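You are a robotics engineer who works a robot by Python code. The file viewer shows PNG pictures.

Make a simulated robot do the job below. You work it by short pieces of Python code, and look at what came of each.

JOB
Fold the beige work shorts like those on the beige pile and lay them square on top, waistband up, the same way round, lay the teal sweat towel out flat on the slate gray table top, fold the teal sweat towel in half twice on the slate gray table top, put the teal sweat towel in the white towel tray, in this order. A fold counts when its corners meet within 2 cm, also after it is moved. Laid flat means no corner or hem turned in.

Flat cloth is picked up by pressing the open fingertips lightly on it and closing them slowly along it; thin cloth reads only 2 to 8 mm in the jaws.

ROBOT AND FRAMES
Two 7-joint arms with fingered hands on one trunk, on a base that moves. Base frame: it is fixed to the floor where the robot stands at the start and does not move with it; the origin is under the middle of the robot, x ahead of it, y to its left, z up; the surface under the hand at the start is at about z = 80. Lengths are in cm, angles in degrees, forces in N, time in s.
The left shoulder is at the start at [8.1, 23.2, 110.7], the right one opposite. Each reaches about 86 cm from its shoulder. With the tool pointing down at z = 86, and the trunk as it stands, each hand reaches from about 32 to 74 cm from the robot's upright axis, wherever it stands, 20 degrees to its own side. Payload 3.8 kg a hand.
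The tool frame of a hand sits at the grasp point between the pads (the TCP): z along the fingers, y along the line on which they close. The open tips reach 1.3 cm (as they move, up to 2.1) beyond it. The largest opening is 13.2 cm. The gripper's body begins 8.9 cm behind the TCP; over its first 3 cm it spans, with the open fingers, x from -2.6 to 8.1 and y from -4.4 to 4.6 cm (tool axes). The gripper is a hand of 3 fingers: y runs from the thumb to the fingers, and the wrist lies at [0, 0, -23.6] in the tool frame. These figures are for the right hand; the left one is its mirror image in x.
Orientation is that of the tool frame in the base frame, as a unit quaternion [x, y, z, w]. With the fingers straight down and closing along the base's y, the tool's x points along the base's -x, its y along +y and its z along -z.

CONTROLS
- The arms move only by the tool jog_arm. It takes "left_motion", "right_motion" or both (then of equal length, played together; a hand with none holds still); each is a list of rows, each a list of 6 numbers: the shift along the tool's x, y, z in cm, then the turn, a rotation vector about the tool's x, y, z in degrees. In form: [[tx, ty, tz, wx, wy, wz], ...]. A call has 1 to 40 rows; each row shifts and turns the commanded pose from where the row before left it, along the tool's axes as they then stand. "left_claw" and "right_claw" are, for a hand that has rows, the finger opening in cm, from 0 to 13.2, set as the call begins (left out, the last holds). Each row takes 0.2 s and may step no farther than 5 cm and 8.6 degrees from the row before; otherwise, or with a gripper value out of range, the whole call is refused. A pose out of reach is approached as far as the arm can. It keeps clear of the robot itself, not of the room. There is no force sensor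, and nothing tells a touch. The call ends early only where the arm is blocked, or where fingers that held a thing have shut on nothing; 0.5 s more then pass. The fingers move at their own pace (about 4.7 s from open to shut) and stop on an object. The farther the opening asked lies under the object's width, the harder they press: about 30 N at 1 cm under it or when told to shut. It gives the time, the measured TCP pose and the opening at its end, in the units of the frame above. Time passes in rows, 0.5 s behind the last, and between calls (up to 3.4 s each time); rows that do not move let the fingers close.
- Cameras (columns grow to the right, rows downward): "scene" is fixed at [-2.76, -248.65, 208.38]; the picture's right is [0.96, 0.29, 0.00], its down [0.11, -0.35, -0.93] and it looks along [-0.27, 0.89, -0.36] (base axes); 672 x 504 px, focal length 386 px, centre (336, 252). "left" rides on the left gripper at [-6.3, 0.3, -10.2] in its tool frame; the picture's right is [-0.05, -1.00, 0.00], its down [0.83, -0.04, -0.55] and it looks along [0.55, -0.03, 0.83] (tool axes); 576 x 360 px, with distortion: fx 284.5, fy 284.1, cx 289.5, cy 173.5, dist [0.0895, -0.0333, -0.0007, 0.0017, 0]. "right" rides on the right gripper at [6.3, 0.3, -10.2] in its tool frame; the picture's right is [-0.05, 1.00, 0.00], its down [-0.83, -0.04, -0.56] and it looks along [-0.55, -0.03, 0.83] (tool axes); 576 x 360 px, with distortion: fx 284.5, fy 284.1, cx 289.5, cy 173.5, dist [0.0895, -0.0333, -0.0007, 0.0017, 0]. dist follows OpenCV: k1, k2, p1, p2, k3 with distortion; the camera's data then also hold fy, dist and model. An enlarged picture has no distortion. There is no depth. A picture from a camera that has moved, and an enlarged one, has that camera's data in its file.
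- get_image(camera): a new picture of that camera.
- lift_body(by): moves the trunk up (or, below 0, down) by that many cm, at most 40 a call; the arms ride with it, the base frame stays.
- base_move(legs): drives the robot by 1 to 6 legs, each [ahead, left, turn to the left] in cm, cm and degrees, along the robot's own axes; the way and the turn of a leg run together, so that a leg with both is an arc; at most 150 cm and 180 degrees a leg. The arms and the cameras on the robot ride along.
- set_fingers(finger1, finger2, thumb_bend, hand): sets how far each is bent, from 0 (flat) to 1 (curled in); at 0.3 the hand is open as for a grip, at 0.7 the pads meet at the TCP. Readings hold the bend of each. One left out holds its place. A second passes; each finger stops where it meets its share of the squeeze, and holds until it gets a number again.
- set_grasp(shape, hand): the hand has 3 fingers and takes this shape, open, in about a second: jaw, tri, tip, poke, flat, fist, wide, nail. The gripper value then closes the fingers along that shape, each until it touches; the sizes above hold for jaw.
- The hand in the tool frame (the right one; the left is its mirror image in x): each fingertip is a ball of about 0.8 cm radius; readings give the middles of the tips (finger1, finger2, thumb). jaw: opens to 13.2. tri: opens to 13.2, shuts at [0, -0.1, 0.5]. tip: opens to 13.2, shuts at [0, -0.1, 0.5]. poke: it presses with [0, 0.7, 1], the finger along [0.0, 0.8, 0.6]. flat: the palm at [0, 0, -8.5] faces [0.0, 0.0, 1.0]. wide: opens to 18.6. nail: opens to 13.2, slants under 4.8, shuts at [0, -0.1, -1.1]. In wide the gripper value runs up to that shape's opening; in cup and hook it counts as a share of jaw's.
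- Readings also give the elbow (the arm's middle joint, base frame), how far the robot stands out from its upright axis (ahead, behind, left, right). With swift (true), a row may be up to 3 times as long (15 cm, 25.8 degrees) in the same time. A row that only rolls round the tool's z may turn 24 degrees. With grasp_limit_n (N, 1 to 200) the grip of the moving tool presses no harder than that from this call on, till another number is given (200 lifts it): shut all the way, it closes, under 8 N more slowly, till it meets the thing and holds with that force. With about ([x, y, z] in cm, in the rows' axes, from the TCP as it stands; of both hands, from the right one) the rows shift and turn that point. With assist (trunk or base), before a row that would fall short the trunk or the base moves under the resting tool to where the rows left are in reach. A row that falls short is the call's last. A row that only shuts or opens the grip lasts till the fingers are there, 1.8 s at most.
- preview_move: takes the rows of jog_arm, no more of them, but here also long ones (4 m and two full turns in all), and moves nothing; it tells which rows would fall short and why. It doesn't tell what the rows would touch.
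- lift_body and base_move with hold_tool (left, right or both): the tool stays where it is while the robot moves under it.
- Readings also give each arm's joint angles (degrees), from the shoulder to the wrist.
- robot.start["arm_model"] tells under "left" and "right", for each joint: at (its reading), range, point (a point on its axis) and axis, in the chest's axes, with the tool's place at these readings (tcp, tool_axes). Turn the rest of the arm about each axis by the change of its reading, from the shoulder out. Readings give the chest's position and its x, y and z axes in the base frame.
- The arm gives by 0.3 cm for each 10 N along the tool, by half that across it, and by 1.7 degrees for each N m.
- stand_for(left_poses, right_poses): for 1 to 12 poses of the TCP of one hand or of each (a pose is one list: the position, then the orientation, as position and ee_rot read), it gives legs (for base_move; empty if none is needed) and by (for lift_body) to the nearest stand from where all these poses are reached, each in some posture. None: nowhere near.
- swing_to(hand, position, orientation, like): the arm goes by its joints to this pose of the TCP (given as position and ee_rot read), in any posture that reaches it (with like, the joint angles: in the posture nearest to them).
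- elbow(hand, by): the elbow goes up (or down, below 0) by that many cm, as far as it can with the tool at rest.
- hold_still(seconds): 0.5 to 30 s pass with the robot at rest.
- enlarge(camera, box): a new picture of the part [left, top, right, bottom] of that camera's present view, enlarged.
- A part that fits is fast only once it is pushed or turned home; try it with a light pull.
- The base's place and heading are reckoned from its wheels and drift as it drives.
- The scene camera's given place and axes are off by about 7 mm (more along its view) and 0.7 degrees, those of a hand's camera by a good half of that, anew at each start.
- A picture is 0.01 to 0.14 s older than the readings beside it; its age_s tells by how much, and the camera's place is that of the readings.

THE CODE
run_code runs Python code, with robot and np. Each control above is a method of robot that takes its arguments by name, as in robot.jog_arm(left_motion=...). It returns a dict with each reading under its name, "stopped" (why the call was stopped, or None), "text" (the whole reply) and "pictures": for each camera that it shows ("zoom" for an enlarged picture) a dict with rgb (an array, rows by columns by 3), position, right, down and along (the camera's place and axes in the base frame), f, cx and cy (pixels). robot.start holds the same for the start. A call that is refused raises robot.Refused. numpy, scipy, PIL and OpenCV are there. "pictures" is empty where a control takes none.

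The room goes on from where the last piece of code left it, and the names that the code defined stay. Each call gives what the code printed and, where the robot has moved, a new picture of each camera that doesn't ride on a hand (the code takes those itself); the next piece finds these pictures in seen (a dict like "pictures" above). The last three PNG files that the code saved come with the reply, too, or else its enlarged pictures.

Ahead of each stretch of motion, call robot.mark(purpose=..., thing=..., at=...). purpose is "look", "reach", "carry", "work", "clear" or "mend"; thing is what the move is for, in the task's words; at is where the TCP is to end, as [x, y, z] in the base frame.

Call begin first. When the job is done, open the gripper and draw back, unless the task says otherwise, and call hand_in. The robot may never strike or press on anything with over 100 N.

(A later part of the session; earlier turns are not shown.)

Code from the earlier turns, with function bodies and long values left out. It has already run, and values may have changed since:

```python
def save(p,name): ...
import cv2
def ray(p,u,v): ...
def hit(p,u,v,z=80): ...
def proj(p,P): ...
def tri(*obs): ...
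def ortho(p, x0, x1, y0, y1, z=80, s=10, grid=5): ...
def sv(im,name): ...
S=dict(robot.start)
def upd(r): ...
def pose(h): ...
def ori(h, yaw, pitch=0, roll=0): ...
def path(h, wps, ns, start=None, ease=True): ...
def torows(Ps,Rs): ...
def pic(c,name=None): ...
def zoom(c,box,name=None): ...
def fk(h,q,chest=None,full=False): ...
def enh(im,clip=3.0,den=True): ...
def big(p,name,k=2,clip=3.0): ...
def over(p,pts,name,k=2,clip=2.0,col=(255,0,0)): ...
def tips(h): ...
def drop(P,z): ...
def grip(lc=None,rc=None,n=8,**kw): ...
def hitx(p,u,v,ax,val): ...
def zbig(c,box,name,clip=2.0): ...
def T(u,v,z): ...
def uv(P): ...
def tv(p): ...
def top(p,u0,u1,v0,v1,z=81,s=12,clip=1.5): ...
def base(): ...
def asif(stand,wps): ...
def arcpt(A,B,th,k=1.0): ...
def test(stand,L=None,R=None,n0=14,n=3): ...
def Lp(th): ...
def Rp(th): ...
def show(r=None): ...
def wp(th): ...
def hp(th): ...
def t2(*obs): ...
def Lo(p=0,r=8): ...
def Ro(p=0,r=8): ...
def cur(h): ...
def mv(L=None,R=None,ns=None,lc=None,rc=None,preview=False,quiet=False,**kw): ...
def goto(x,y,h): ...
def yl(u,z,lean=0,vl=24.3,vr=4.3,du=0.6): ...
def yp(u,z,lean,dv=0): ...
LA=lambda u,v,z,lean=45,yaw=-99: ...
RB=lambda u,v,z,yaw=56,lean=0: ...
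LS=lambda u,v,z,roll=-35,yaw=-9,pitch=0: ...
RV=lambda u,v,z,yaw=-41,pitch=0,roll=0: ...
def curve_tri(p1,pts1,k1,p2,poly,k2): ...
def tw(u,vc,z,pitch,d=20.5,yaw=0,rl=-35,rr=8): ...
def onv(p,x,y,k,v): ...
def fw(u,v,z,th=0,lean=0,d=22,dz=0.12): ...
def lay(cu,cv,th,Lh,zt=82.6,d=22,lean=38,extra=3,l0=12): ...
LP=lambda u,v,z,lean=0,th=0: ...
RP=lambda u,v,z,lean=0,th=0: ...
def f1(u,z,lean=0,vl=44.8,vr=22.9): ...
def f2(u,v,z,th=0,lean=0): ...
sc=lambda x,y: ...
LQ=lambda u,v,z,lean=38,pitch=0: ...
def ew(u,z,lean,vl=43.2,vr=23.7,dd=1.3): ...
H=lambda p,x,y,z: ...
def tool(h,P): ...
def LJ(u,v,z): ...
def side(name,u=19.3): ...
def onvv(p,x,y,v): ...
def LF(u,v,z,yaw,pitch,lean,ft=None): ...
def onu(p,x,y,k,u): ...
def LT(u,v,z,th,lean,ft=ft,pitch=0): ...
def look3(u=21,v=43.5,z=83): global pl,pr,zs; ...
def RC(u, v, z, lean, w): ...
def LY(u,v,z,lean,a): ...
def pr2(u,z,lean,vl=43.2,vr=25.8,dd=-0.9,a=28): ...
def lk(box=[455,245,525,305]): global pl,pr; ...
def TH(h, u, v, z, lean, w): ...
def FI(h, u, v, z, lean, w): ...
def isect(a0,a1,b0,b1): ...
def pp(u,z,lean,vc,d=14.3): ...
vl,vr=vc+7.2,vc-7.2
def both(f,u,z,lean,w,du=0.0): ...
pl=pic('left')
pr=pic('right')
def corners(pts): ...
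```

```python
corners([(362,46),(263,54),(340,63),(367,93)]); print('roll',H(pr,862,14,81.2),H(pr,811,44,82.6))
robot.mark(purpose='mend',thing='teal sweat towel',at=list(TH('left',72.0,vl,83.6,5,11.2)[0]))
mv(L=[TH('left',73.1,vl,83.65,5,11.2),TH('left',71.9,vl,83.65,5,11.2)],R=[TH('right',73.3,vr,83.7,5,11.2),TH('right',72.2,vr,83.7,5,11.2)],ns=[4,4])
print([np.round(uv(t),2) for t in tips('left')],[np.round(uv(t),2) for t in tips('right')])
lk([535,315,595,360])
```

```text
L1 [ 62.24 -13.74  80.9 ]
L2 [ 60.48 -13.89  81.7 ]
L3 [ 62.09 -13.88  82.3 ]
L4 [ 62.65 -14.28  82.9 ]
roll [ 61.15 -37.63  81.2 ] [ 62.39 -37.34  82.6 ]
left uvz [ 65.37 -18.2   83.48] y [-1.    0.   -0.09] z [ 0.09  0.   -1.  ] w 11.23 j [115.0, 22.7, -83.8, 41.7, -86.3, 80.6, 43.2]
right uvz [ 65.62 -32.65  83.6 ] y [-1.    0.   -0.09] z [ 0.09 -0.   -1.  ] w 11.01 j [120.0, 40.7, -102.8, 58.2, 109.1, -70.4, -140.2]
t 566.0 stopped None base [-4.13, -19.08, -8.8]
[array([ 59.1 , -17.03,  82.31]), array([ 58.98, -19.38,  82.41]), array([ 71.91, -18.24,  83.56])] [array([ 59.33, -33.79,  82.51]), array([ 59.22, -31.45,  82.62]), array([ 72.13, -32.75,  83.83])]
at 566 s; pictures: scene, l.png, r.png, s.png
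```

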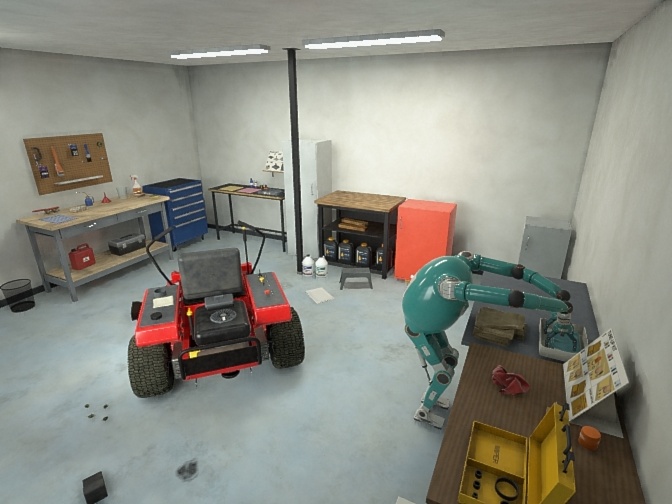

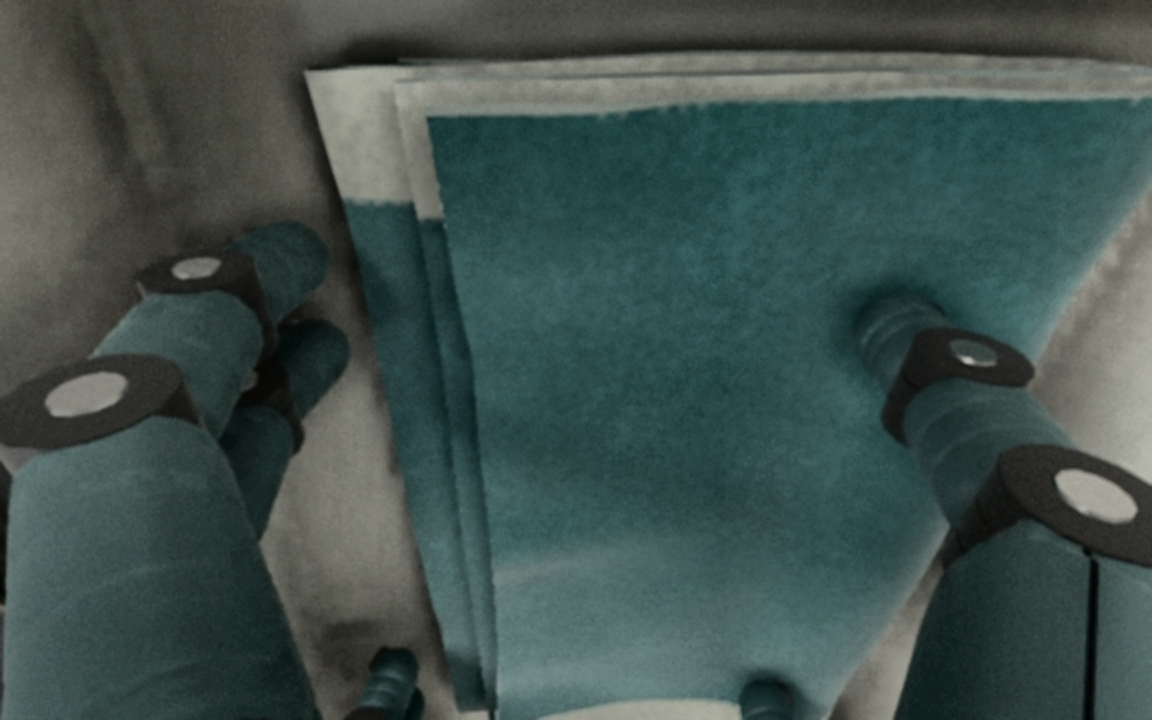

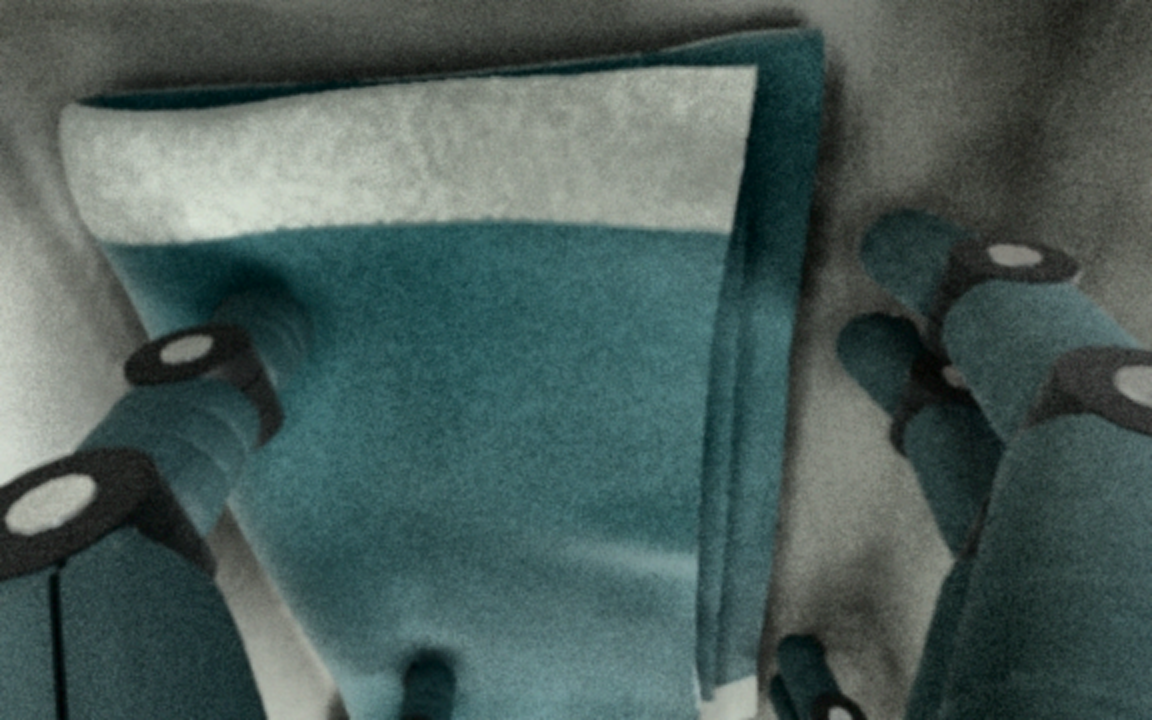

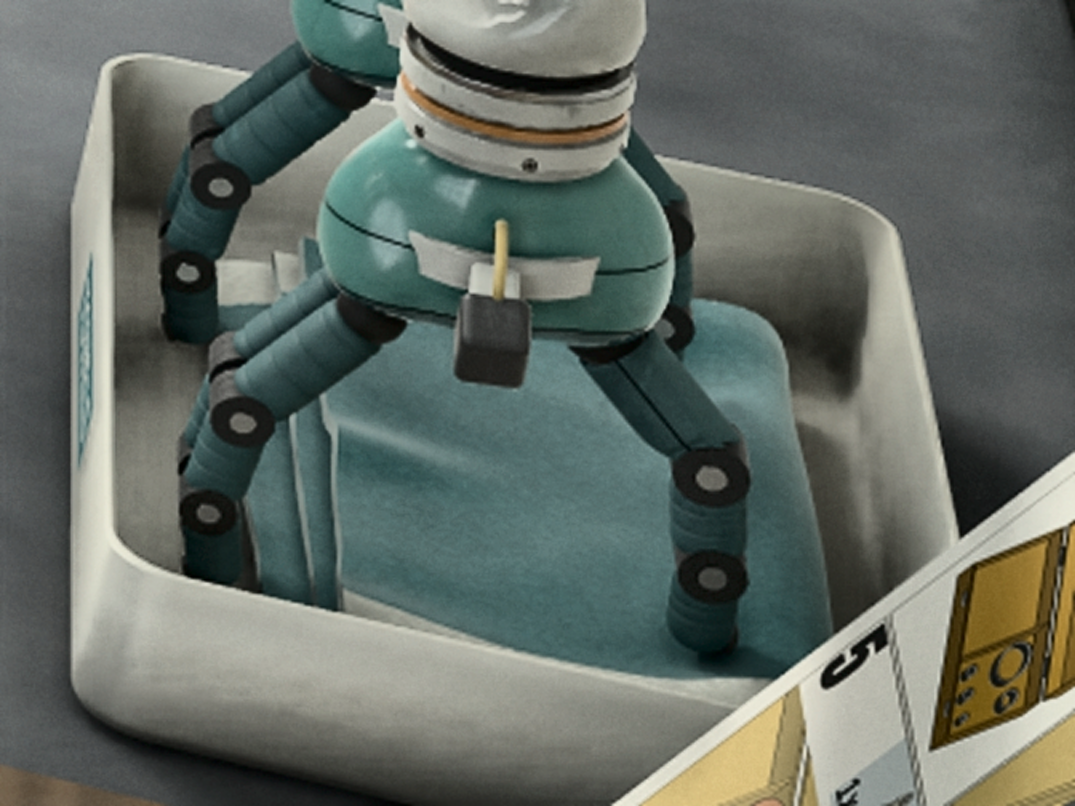

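```python
mv(L=[TH('left',73.0,vl,84.6,4,12),TH('left',73.9,vl,84.3,3,12),TH('left',73.9,vl,83.35,3,12),TH('left',72.8,vl,83.35,3,12)],R=[TH('right',73.2,vr,84.6,4,12),TH('right',74.2,vr,84.3,3,12),TH('right',74.2,vr,83.25,3,12),TH('right',73.1,vr,83.25,3,12)],ns=[2,2,3,4],lc=12,rc=12)
print([np.round(uv(t),2) for t in tips('left')],[np.round(uv(t),2) for t in tips('right')])
lk([535,315,595,360])
```

```text
left uvz [ 65.88 -18.22  83.39] y [-1.    0.   -0.06] z [ 0.06 -0.   -1.  ] w 12.0 j [115.0, 18.9, -83.0, 32.5, -84.8, 82.4, 37.7]
right uvz [ 66.15 -32.64  83.39] y [-1.    0.   -0.06] z [ 0.06 -0.   -1.  ] w 11.87 j [119.3, 38.2, -103.0, 52.5, 111.5, -72.2, -143.9]
t 568.5 stopped None base [-4.13, -19.08, -8.8]
[array([ 59.08, -17.05,  82.55]), array([ 59.08, -19.45,  82.55]), array([ 72.72, -18.25,  83.45])] [array([ 59.38, -33.89,  82.53]), array([ 59.47, -31.45,  82.48]), array([ 72.99, -32.63,  83.42])]
at 569 s; pictures: scene, l.png, r.png, s.png
```

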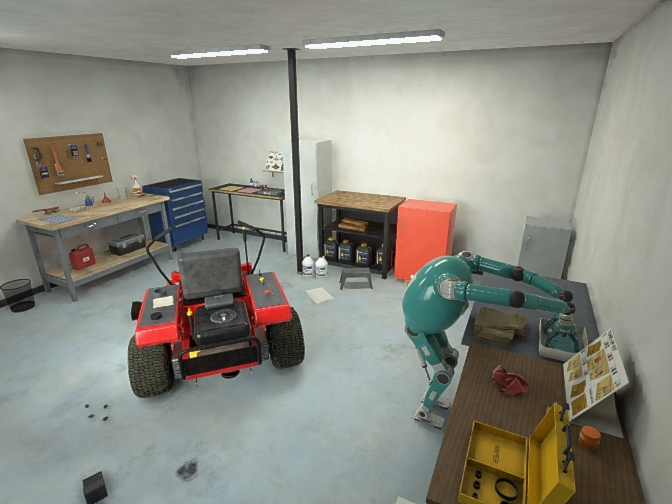

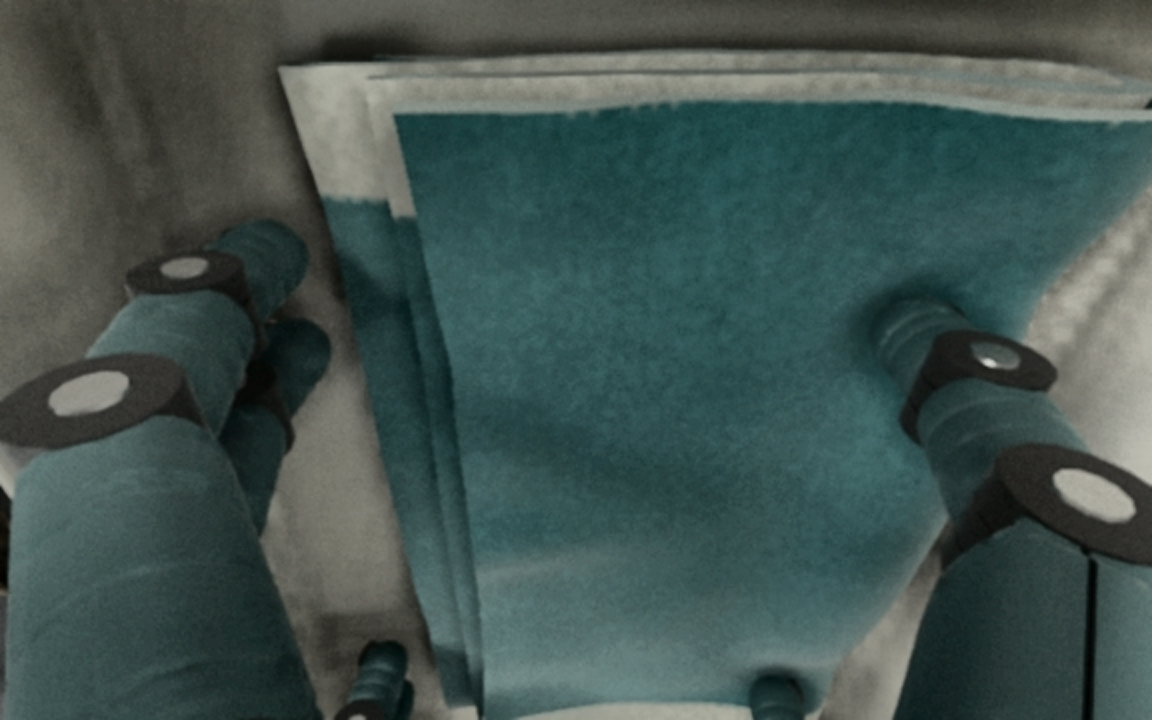

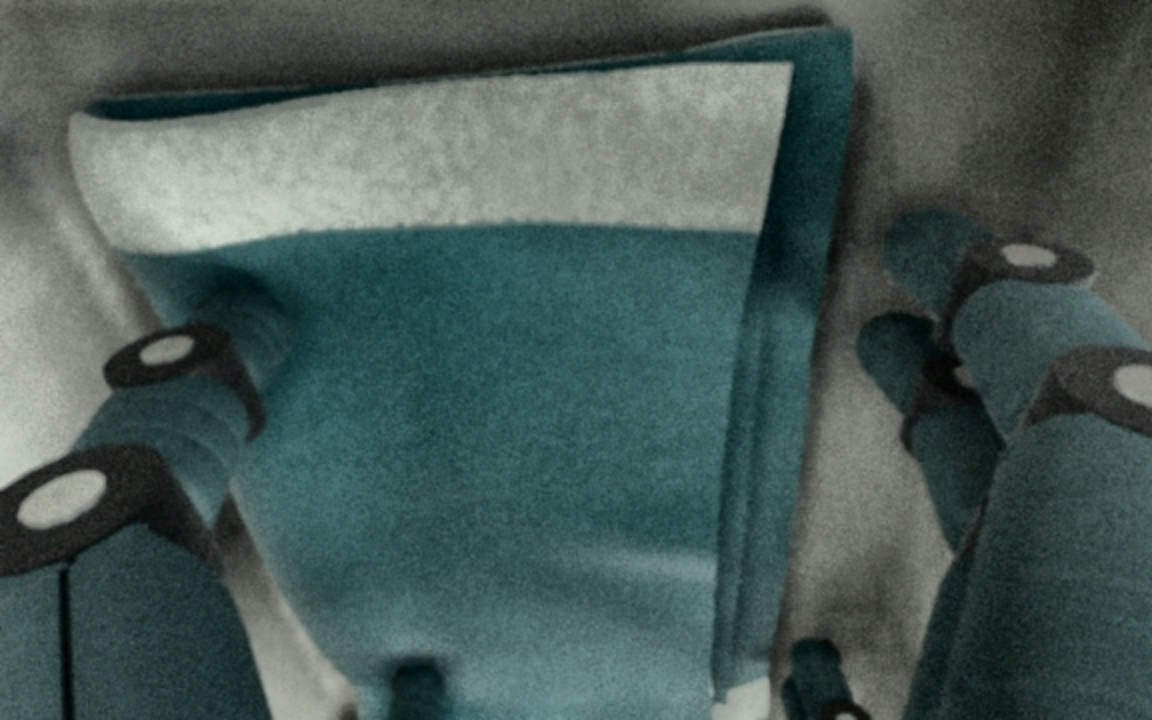

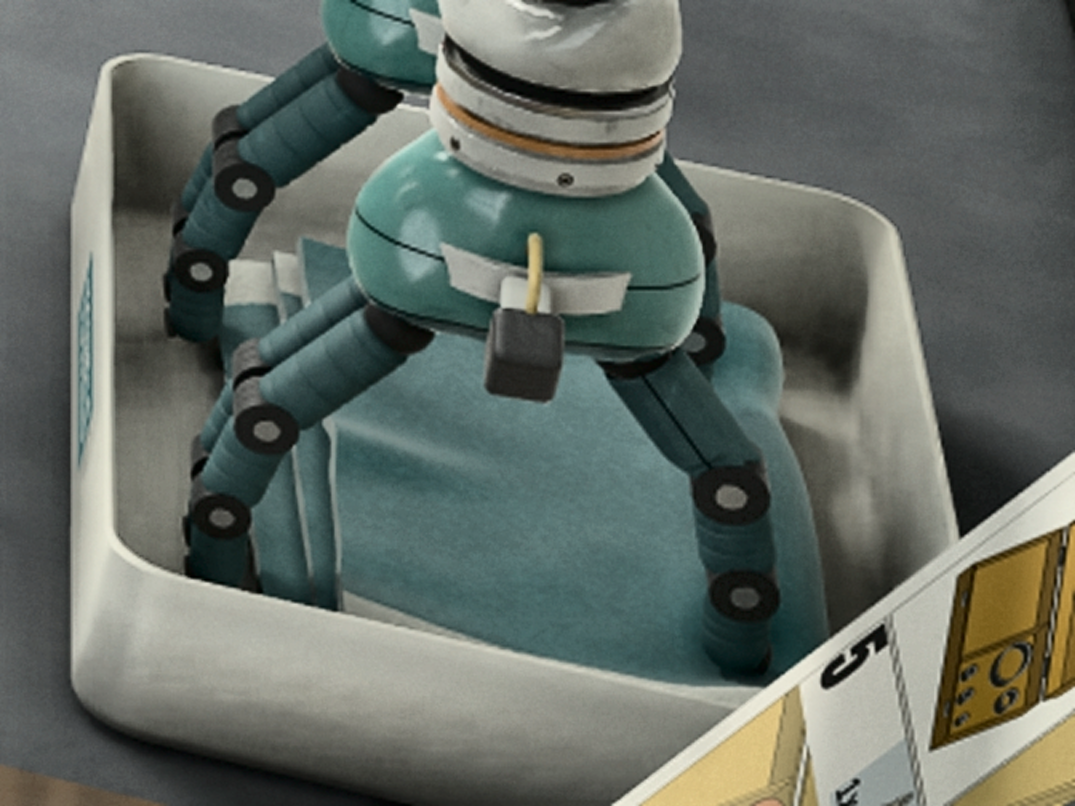

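```python
corners([(376,56),(279,68),(367,78),(395,115)]); print('roll',H(pr,850,28,81.2),H(pr,793,63,82.6))
zl=zoom('left',[130,15,242,85]); sv(cv2.resize(enh(zl['rgb'],3,False),None,fx=2,fy=2,interpolation=cv2.INTER_CUBIC),'l.png')
zl2=zoom('left',[440,10,576,95]); sv(cv2.resize(enh(zl2['rgb'],3,False),None,fx=2,fy=2,interpolation=cv2.INTER_CUBIC),'l2.png')
```

```text
L1 [ 61.93 -13.68  80.9 ]
L2 [ 60.42 -13.86  81.7 ]
L3 [ 62.07 -13.83  82.3 ]
L4 [ 62.59 -14.27  82.9 ]
roll [ 61.11 -37.67  81.2 ] [ 62.37 -37.39  82.6 ]
at 569 s; pictures: l.png, l2.png
```

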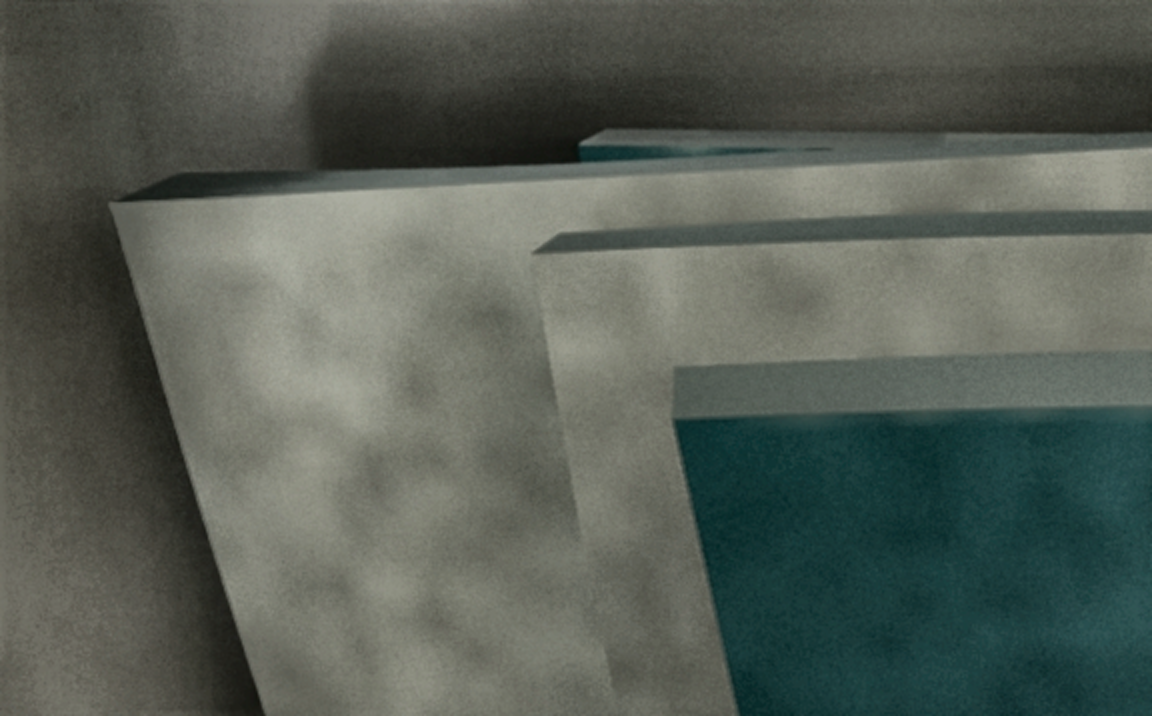

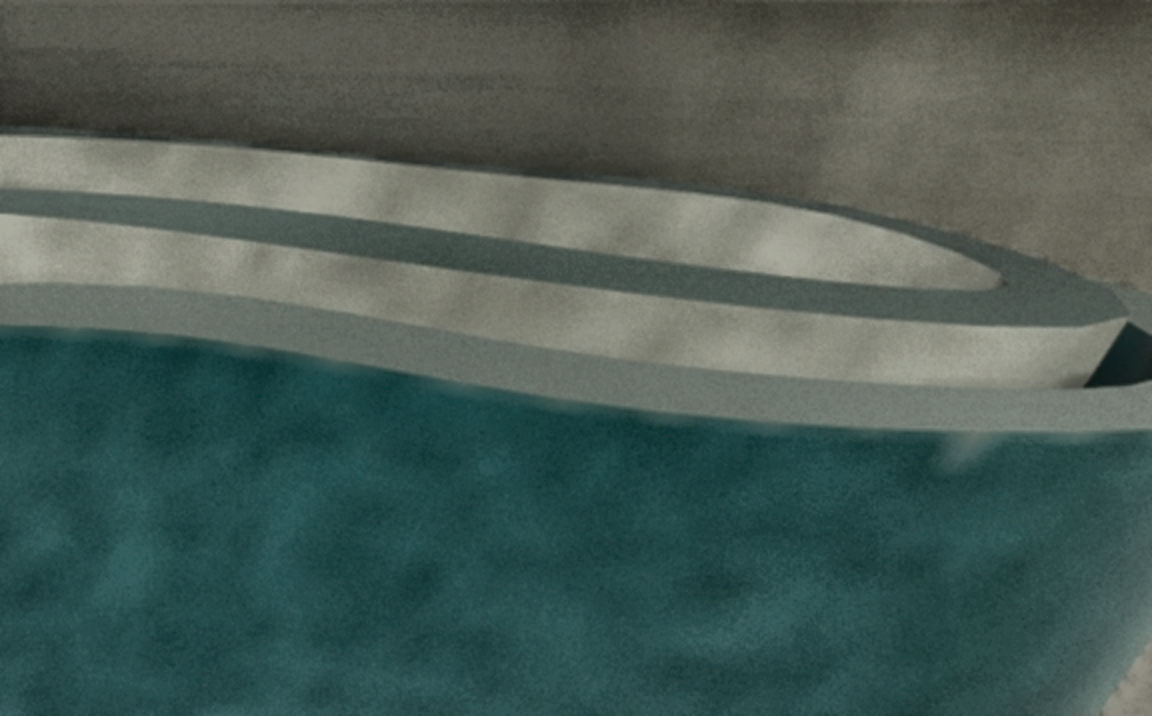

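```python
robot.mark(purpose='mend',thing='teal sweat towel',at=list(TH('left',71.2,vl,82.8,1,8.6)[0]))
mv(L=[TH('left',72.6,vl,85.0,2,12)],R=[TH('right',72.9,vr,85.0,2,12)],ns=[2],quiet=True)
mv(L=[TH('left',69.5,vl,84.8,1,8.6),(None,None),TH('left',69.5,vl,82.8,1,8.6),TH('left',71.3,vl,82.8,1,8.6)],R=[TH('right',69.8,vr,84.8,1,8.6),(None,None),TH('right',69.8,vr,82.85,1,8.6),TH('right',71.2,vr,82.85,1,8.6)],ns=[6,1,4,4],lc=8.6,rc=8.6)
print([np.round(uv(t),2) for t in tips('left')],[np.round(uv(t),2) for t in tips('right')])
lk([535,315,595,360])
```

```text
left uvz [ 66.11 -18.18  83.19] y [-1.    0.   -0.02] z [ 0.02 -0.   -1.  ] w 8.58 j [115.5, 12.4, -82.3, 18.3, -83.6, 84.7, 29.8]
right uvz [ 65.89 -32.62  83.26] y [-1.    0.   -0.02] z [ 0.02 -0.   -1.  ] w 8.51 j [117.9, 36.7, -100.6, 48.8, 111.3, -75.6, -146.0]
t 572.7 stopped None base [-4.13, -19.09, -8.8]
[array([ 61.02, -16.95,  82.52]), array([ 61.14, -19.43,  82.57]), array([ 71.31, -18.23,  82.95])] [array([ 60.73, -33.75,  82.7 ]), array([ 60.89, -31.41,  82.68]), array([ 71.12, -32.65,  82.99])]
at 573 s; pictures: scene, l.png, r.png, s.png
```

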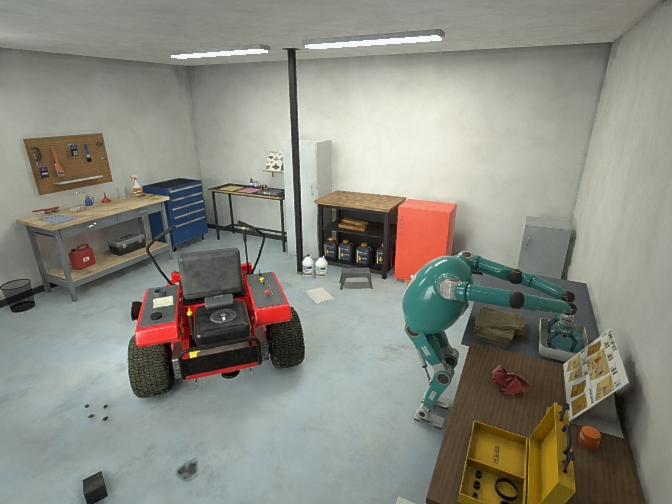

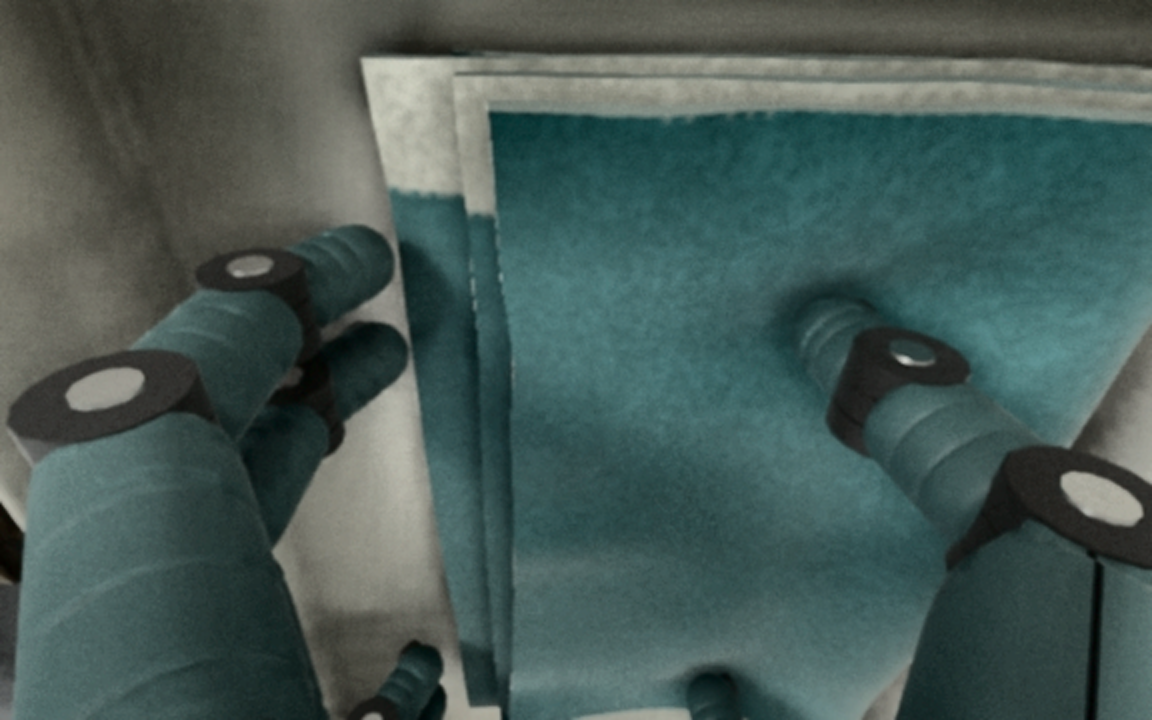

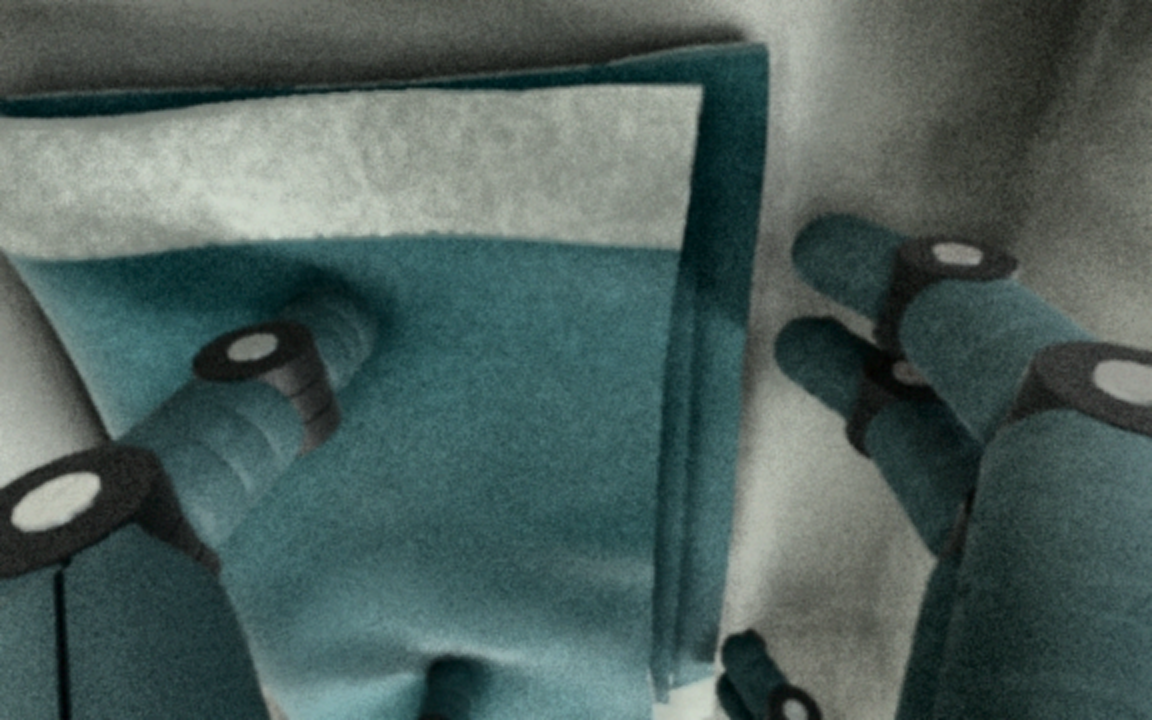

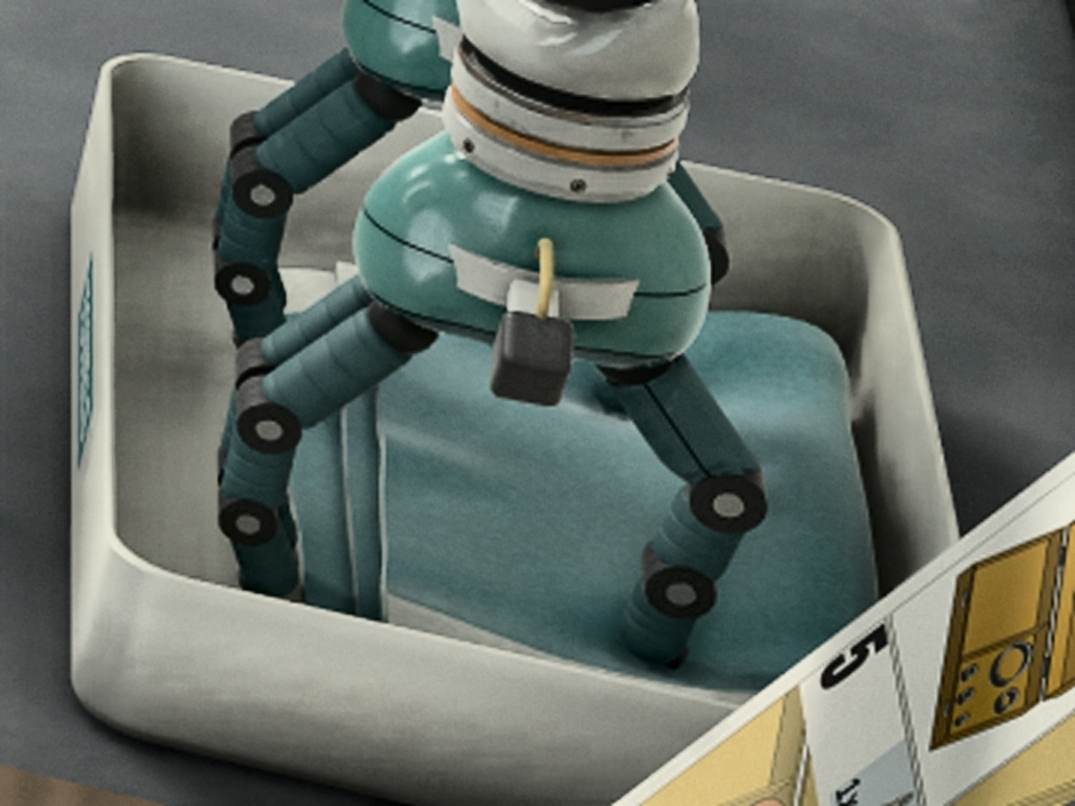

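```python
corners([(453,52),(361,59),(454,75),(489,113)])
b=14
print('L2',[H(pl,x-b,y,81.5) for x,y in [(361,59),(376,130),(390,190),(410,330)]])
print('L3',[H(pl,x-b,y,82.1) for x,y in [(454,75),(460,150),(467,215),(476,330)]])
print('L4',[H(pl,x-b,y,82.6) for x,y in [(489,113),(493,170),(497,220),(508,330)]])
print('tips',proj(pl,tips('left'))*2)
print('rim',[H(pl,x-b,y,86.9) for x,y in [(5,495),(20,530)]])
print(S['left_bend'],S['left_fingertips'])
```

```text
L1 [ 63.58 -13.51  80.9 ]
L2 [ 62.08 -13.61  81.7 ]
L3 [ 63.79 -13.67  82.3 ]
L4 [ 64.43 -14.11  82.9 ]
L2 [array([ 61.77, -13.65,  81.5 ]), array([ 61.82, -14.86,  81.5 ]), array([ 61.89, -16.02,  81.5 ]), array([ 61.83, -19.43,  81.5 ])]
L3 [array([ 63.52, -13.71,  82.1 ]), array([ 63.5 , -14.98,  82.1 ]), array([ 63.53, -16.24,  82.1 ]), array([ 63.51, -19.  ,  82.1 ])]
L4 [array([ 64.15, -14.19,  82.6 ]), array([ 64.17, -15.16,  82.6 ]), array([ 64.19, -16.12,  82.6 ]), array([ 64.31, -18.65,  82.6 ])]
tips [[324.45 250.95]
 [352.31 354.57]
 [819.59 330.62]]
rim [array([ 57.31, -19.1 ,  86.9 ]), array([ 57.15, -19.9 ,  86.9 ])]
[0.44, 0.44, 0.44] [[-1.21, 5.11, 0.55], [1.27, 4.98, 0.51], [0.03, -5.19, 0.36]]
at 573 s; pictures: none, as the robot has not moved
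```

```python
vk=-15.9
robot.mark(purpose='mend',thing='teal sweat towel',at=list(FI('left',62.25,vk,81.7,17.6,2.55)[0]))
mv(L=[TH('left',71.2,vl,85.2,3,8.6)],ns=[2],quiet=True)
mv(L=[FI('left',62.2,-17,85.0,10,5.5),FI('left',62.25,vk,84.2,17.6,2.55),FI('left',62.25,vk,82.8,17.6,2.55)],ns=[5,6,3],lc=2.55)
print([np.round(uv(t),2) for t in tips('left')],S['left_bend'],S['left_fingertips'])
lk([535,315,595,360])
```

```text
left uvz [ 64.12 -15.87  83.86] y [-0.95  0.   -0.3 ] z [ 0.3  -0.   -0.95] w 2.62 j [114.6, 37.4, -87.5, 73.2, -98.3, 70.7, 63.5]
right uvz [ 65.9  -32.61  83.26] y [-1.    0.   -0.02] z [ 0.02  0.   -1.  ] w 8.58 j [118.0, 36.8, -100.6, 48.9, 111.3, -75.6, -145.9]
t 577.0 stopped None base [-4.13, -19.08, -8.8]
[array([ 62.25, -14.72,  82.75]), array([ 62.28, -17.09,  82.75]), array([ 66.3 , -15.86,  84.13])] [0.62, 0.62, 0.62] [[-1.14, 2.12, 0.49], [1.23, 2.09, 0.5], [-0.01, -2.16, 0.4]]
at 577 s; pictures: scene, l.png, r.png, s.png
```

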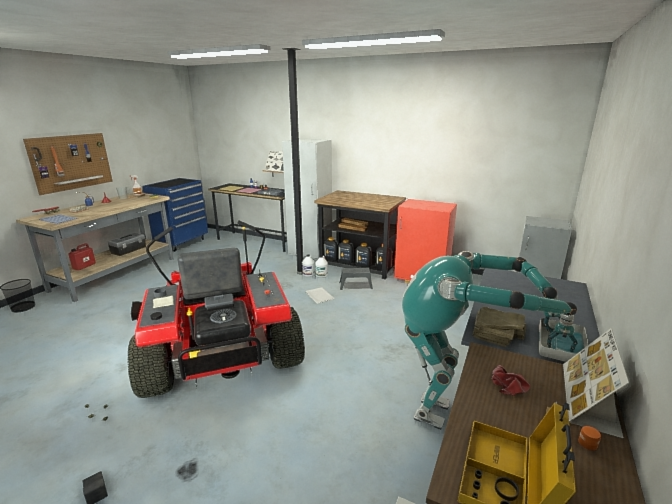

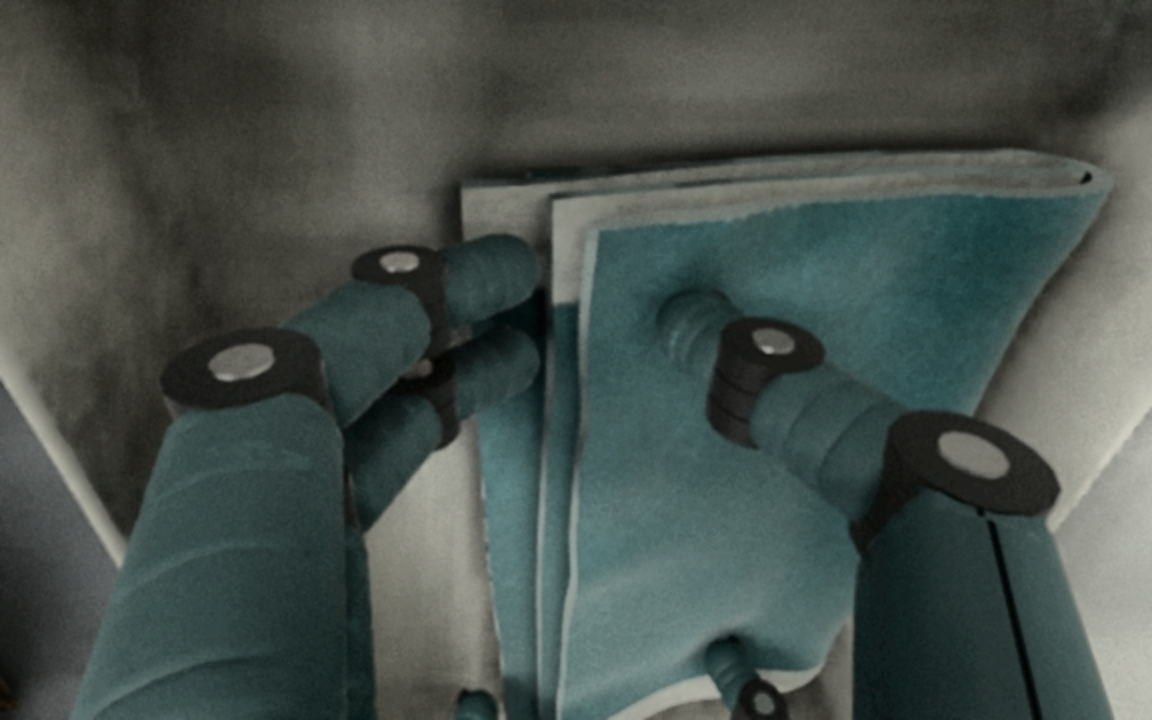

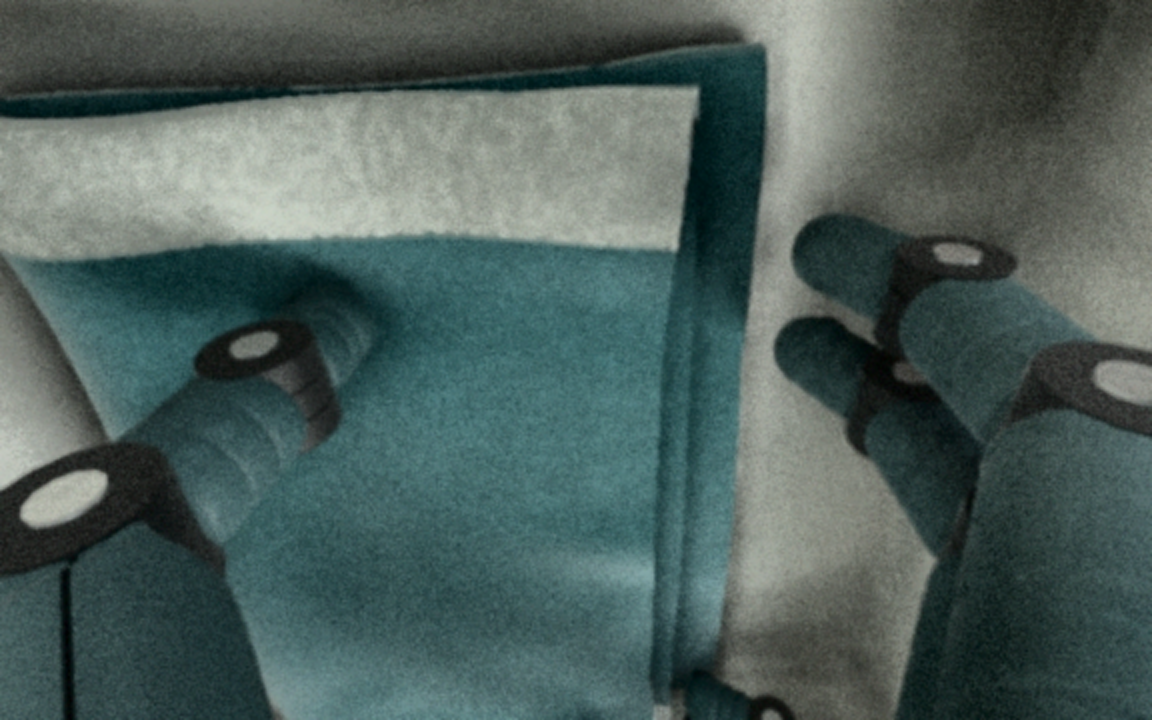

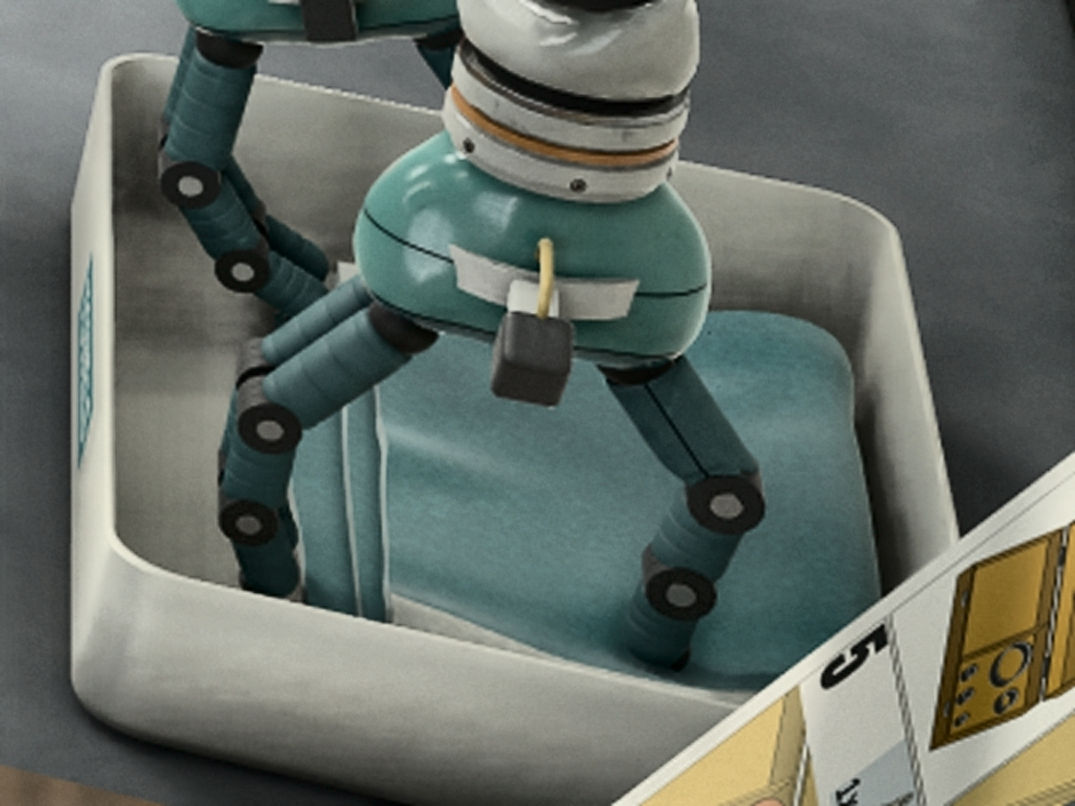

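```python
mv(L=[FI('left',62.0,vk,81.7,17.6,2.55)],ns=[4])
print([np.round(uv(t),2) for t in tips('left')],S['left_bend'],S['left_fingertips'])
pl=pic('left'); zl0=zoom('left',[200,60,392,200]); sv(cv2.resize(enh(zl0['rgb'],3,False),None,fx=2,fy=2,interpolation=cv2.INTER_CUBIC),'l0.png')
r=upd(robot.set_fingers(thumb_bend=0.665,hand='left'))
print([np.round(uv(t),2) for t in tips('left')],S['left_bend'],S['left_fingertips'],r['stopped'])
pl=pic('left'); zl=zoom('left',[200,60,392,200]); sv(cv2.resize(enh(zl['rgb'],3,False),None,fx=2,fy=2,interpolation=cv2.INTER_CUBIC),'l.png')
over(pl,[],'l2.png')
```

```text
left uvz [ 63.91 -15.92  82.97] y [-0.95  0.   -0.3 ] z [ 0.3  -0.   -0.95] w 2.62 j [114.6, 37.3, -89.1, 73.6, -98.1, 69.2, 64.3]
right uvz [ 65.9  -32.61  83.25] y [-1.    0.   -0.02] z [ 0.02  0.   -1.  ] w 8.51 j [118.0, 36.8, -100.6, 48.9, 111.3, -75.6, -145.9]
t 578.3 stopped None base [-4.13, -19.08, -8.8]
[array([ 62.19, -14.75,  81.88]), array([ 62.07, -17.15,  81.88]), array([ 66.09, -15.92,  83.24])] [0.63, 0.63, 0.62] [[-1.17, 1.97, 0.52], [1.23, 2.08, 0.48], [-0.01, -2.16, 0.4]]
[array([ 62.2 , -14.75,  81.91]), array([ 62.08, -17.15,  81.91]), array([ 65.66, -15.91,  83.08])] [0.63, 0.63, 0.65] [[-1.17, 1.97, 0.52], [1.23, 2.08, 0.48], [-0.01, -1.69, 0.45]] None
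at 579 s; pictures: scene, l0.png, l.png, l2.png
```

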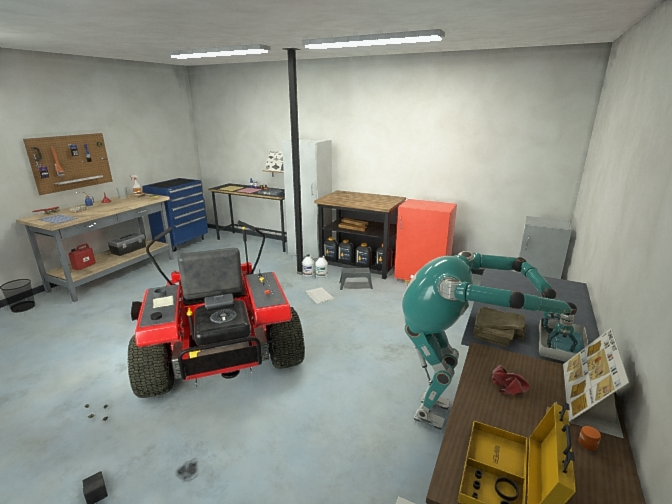

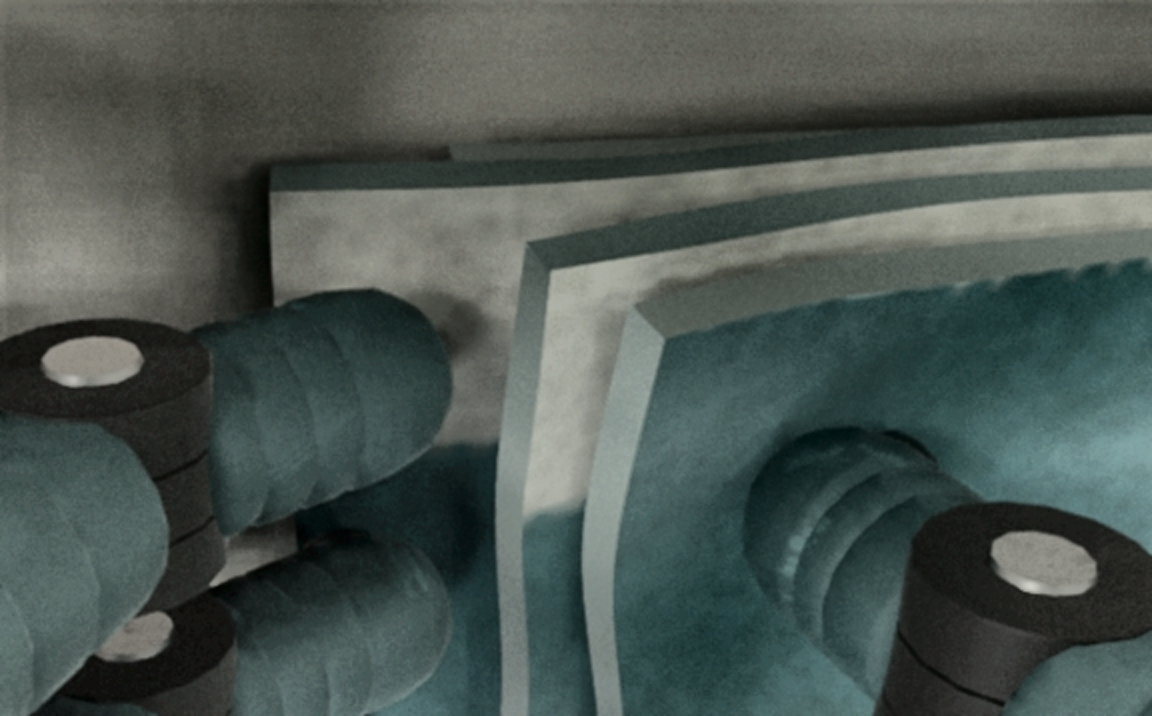

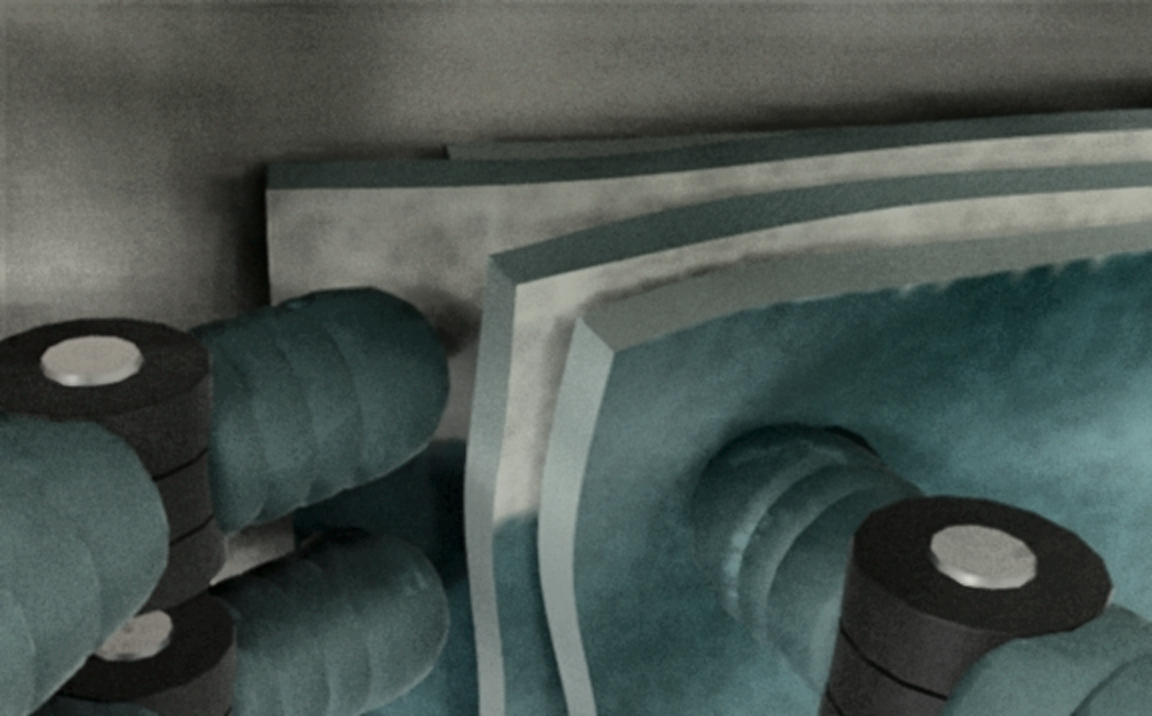

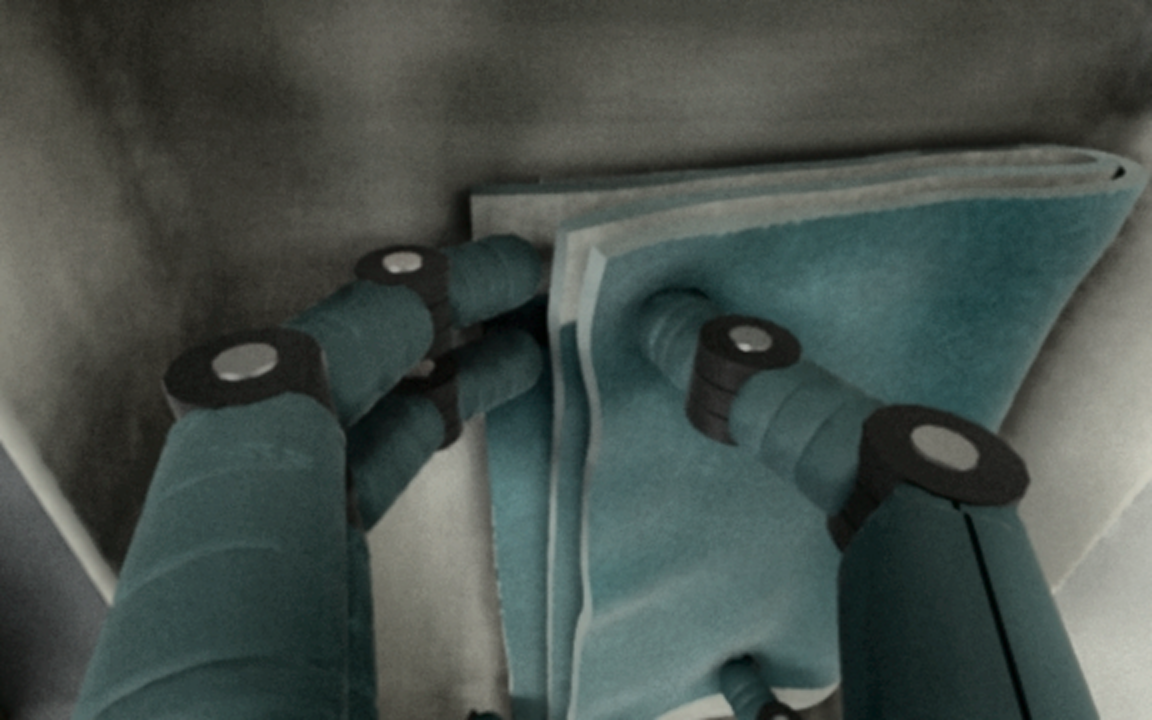

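```python
r=upd(robot.set_fingers(thumb_bend=0.715,hand='left'))
print([np.round(uv(t),2) for t in tips('left')],S['left_bend'],S['left_fingertips'],r['stopped'])
pl=pic('left'); zl=zoom('left',[200,60,392,200]); sv(cv2.resize(enh(zl['rgb'],3,False),None,fx=2,fy=2,interpolation=cv2.INTER_CUBIC),'l.png')
over(pl,[],'l2.png'); zbig('scene',[535,315,595,360],'s.png')
```

```text
[array([ 62.21, -14.79,  81.98]), array([ 62.08, -17.18,  81.98]), array([ 64.98, -16.02,  83.02])] [0.63, 0.63, 0.7] [[-1.17, 1.97, 0.52], [1.23, 2.08, 0.48], [0.06, -0.99, 0.37]] None
at 580 s; pictures: scene, l.png, l2.png, s.png
```

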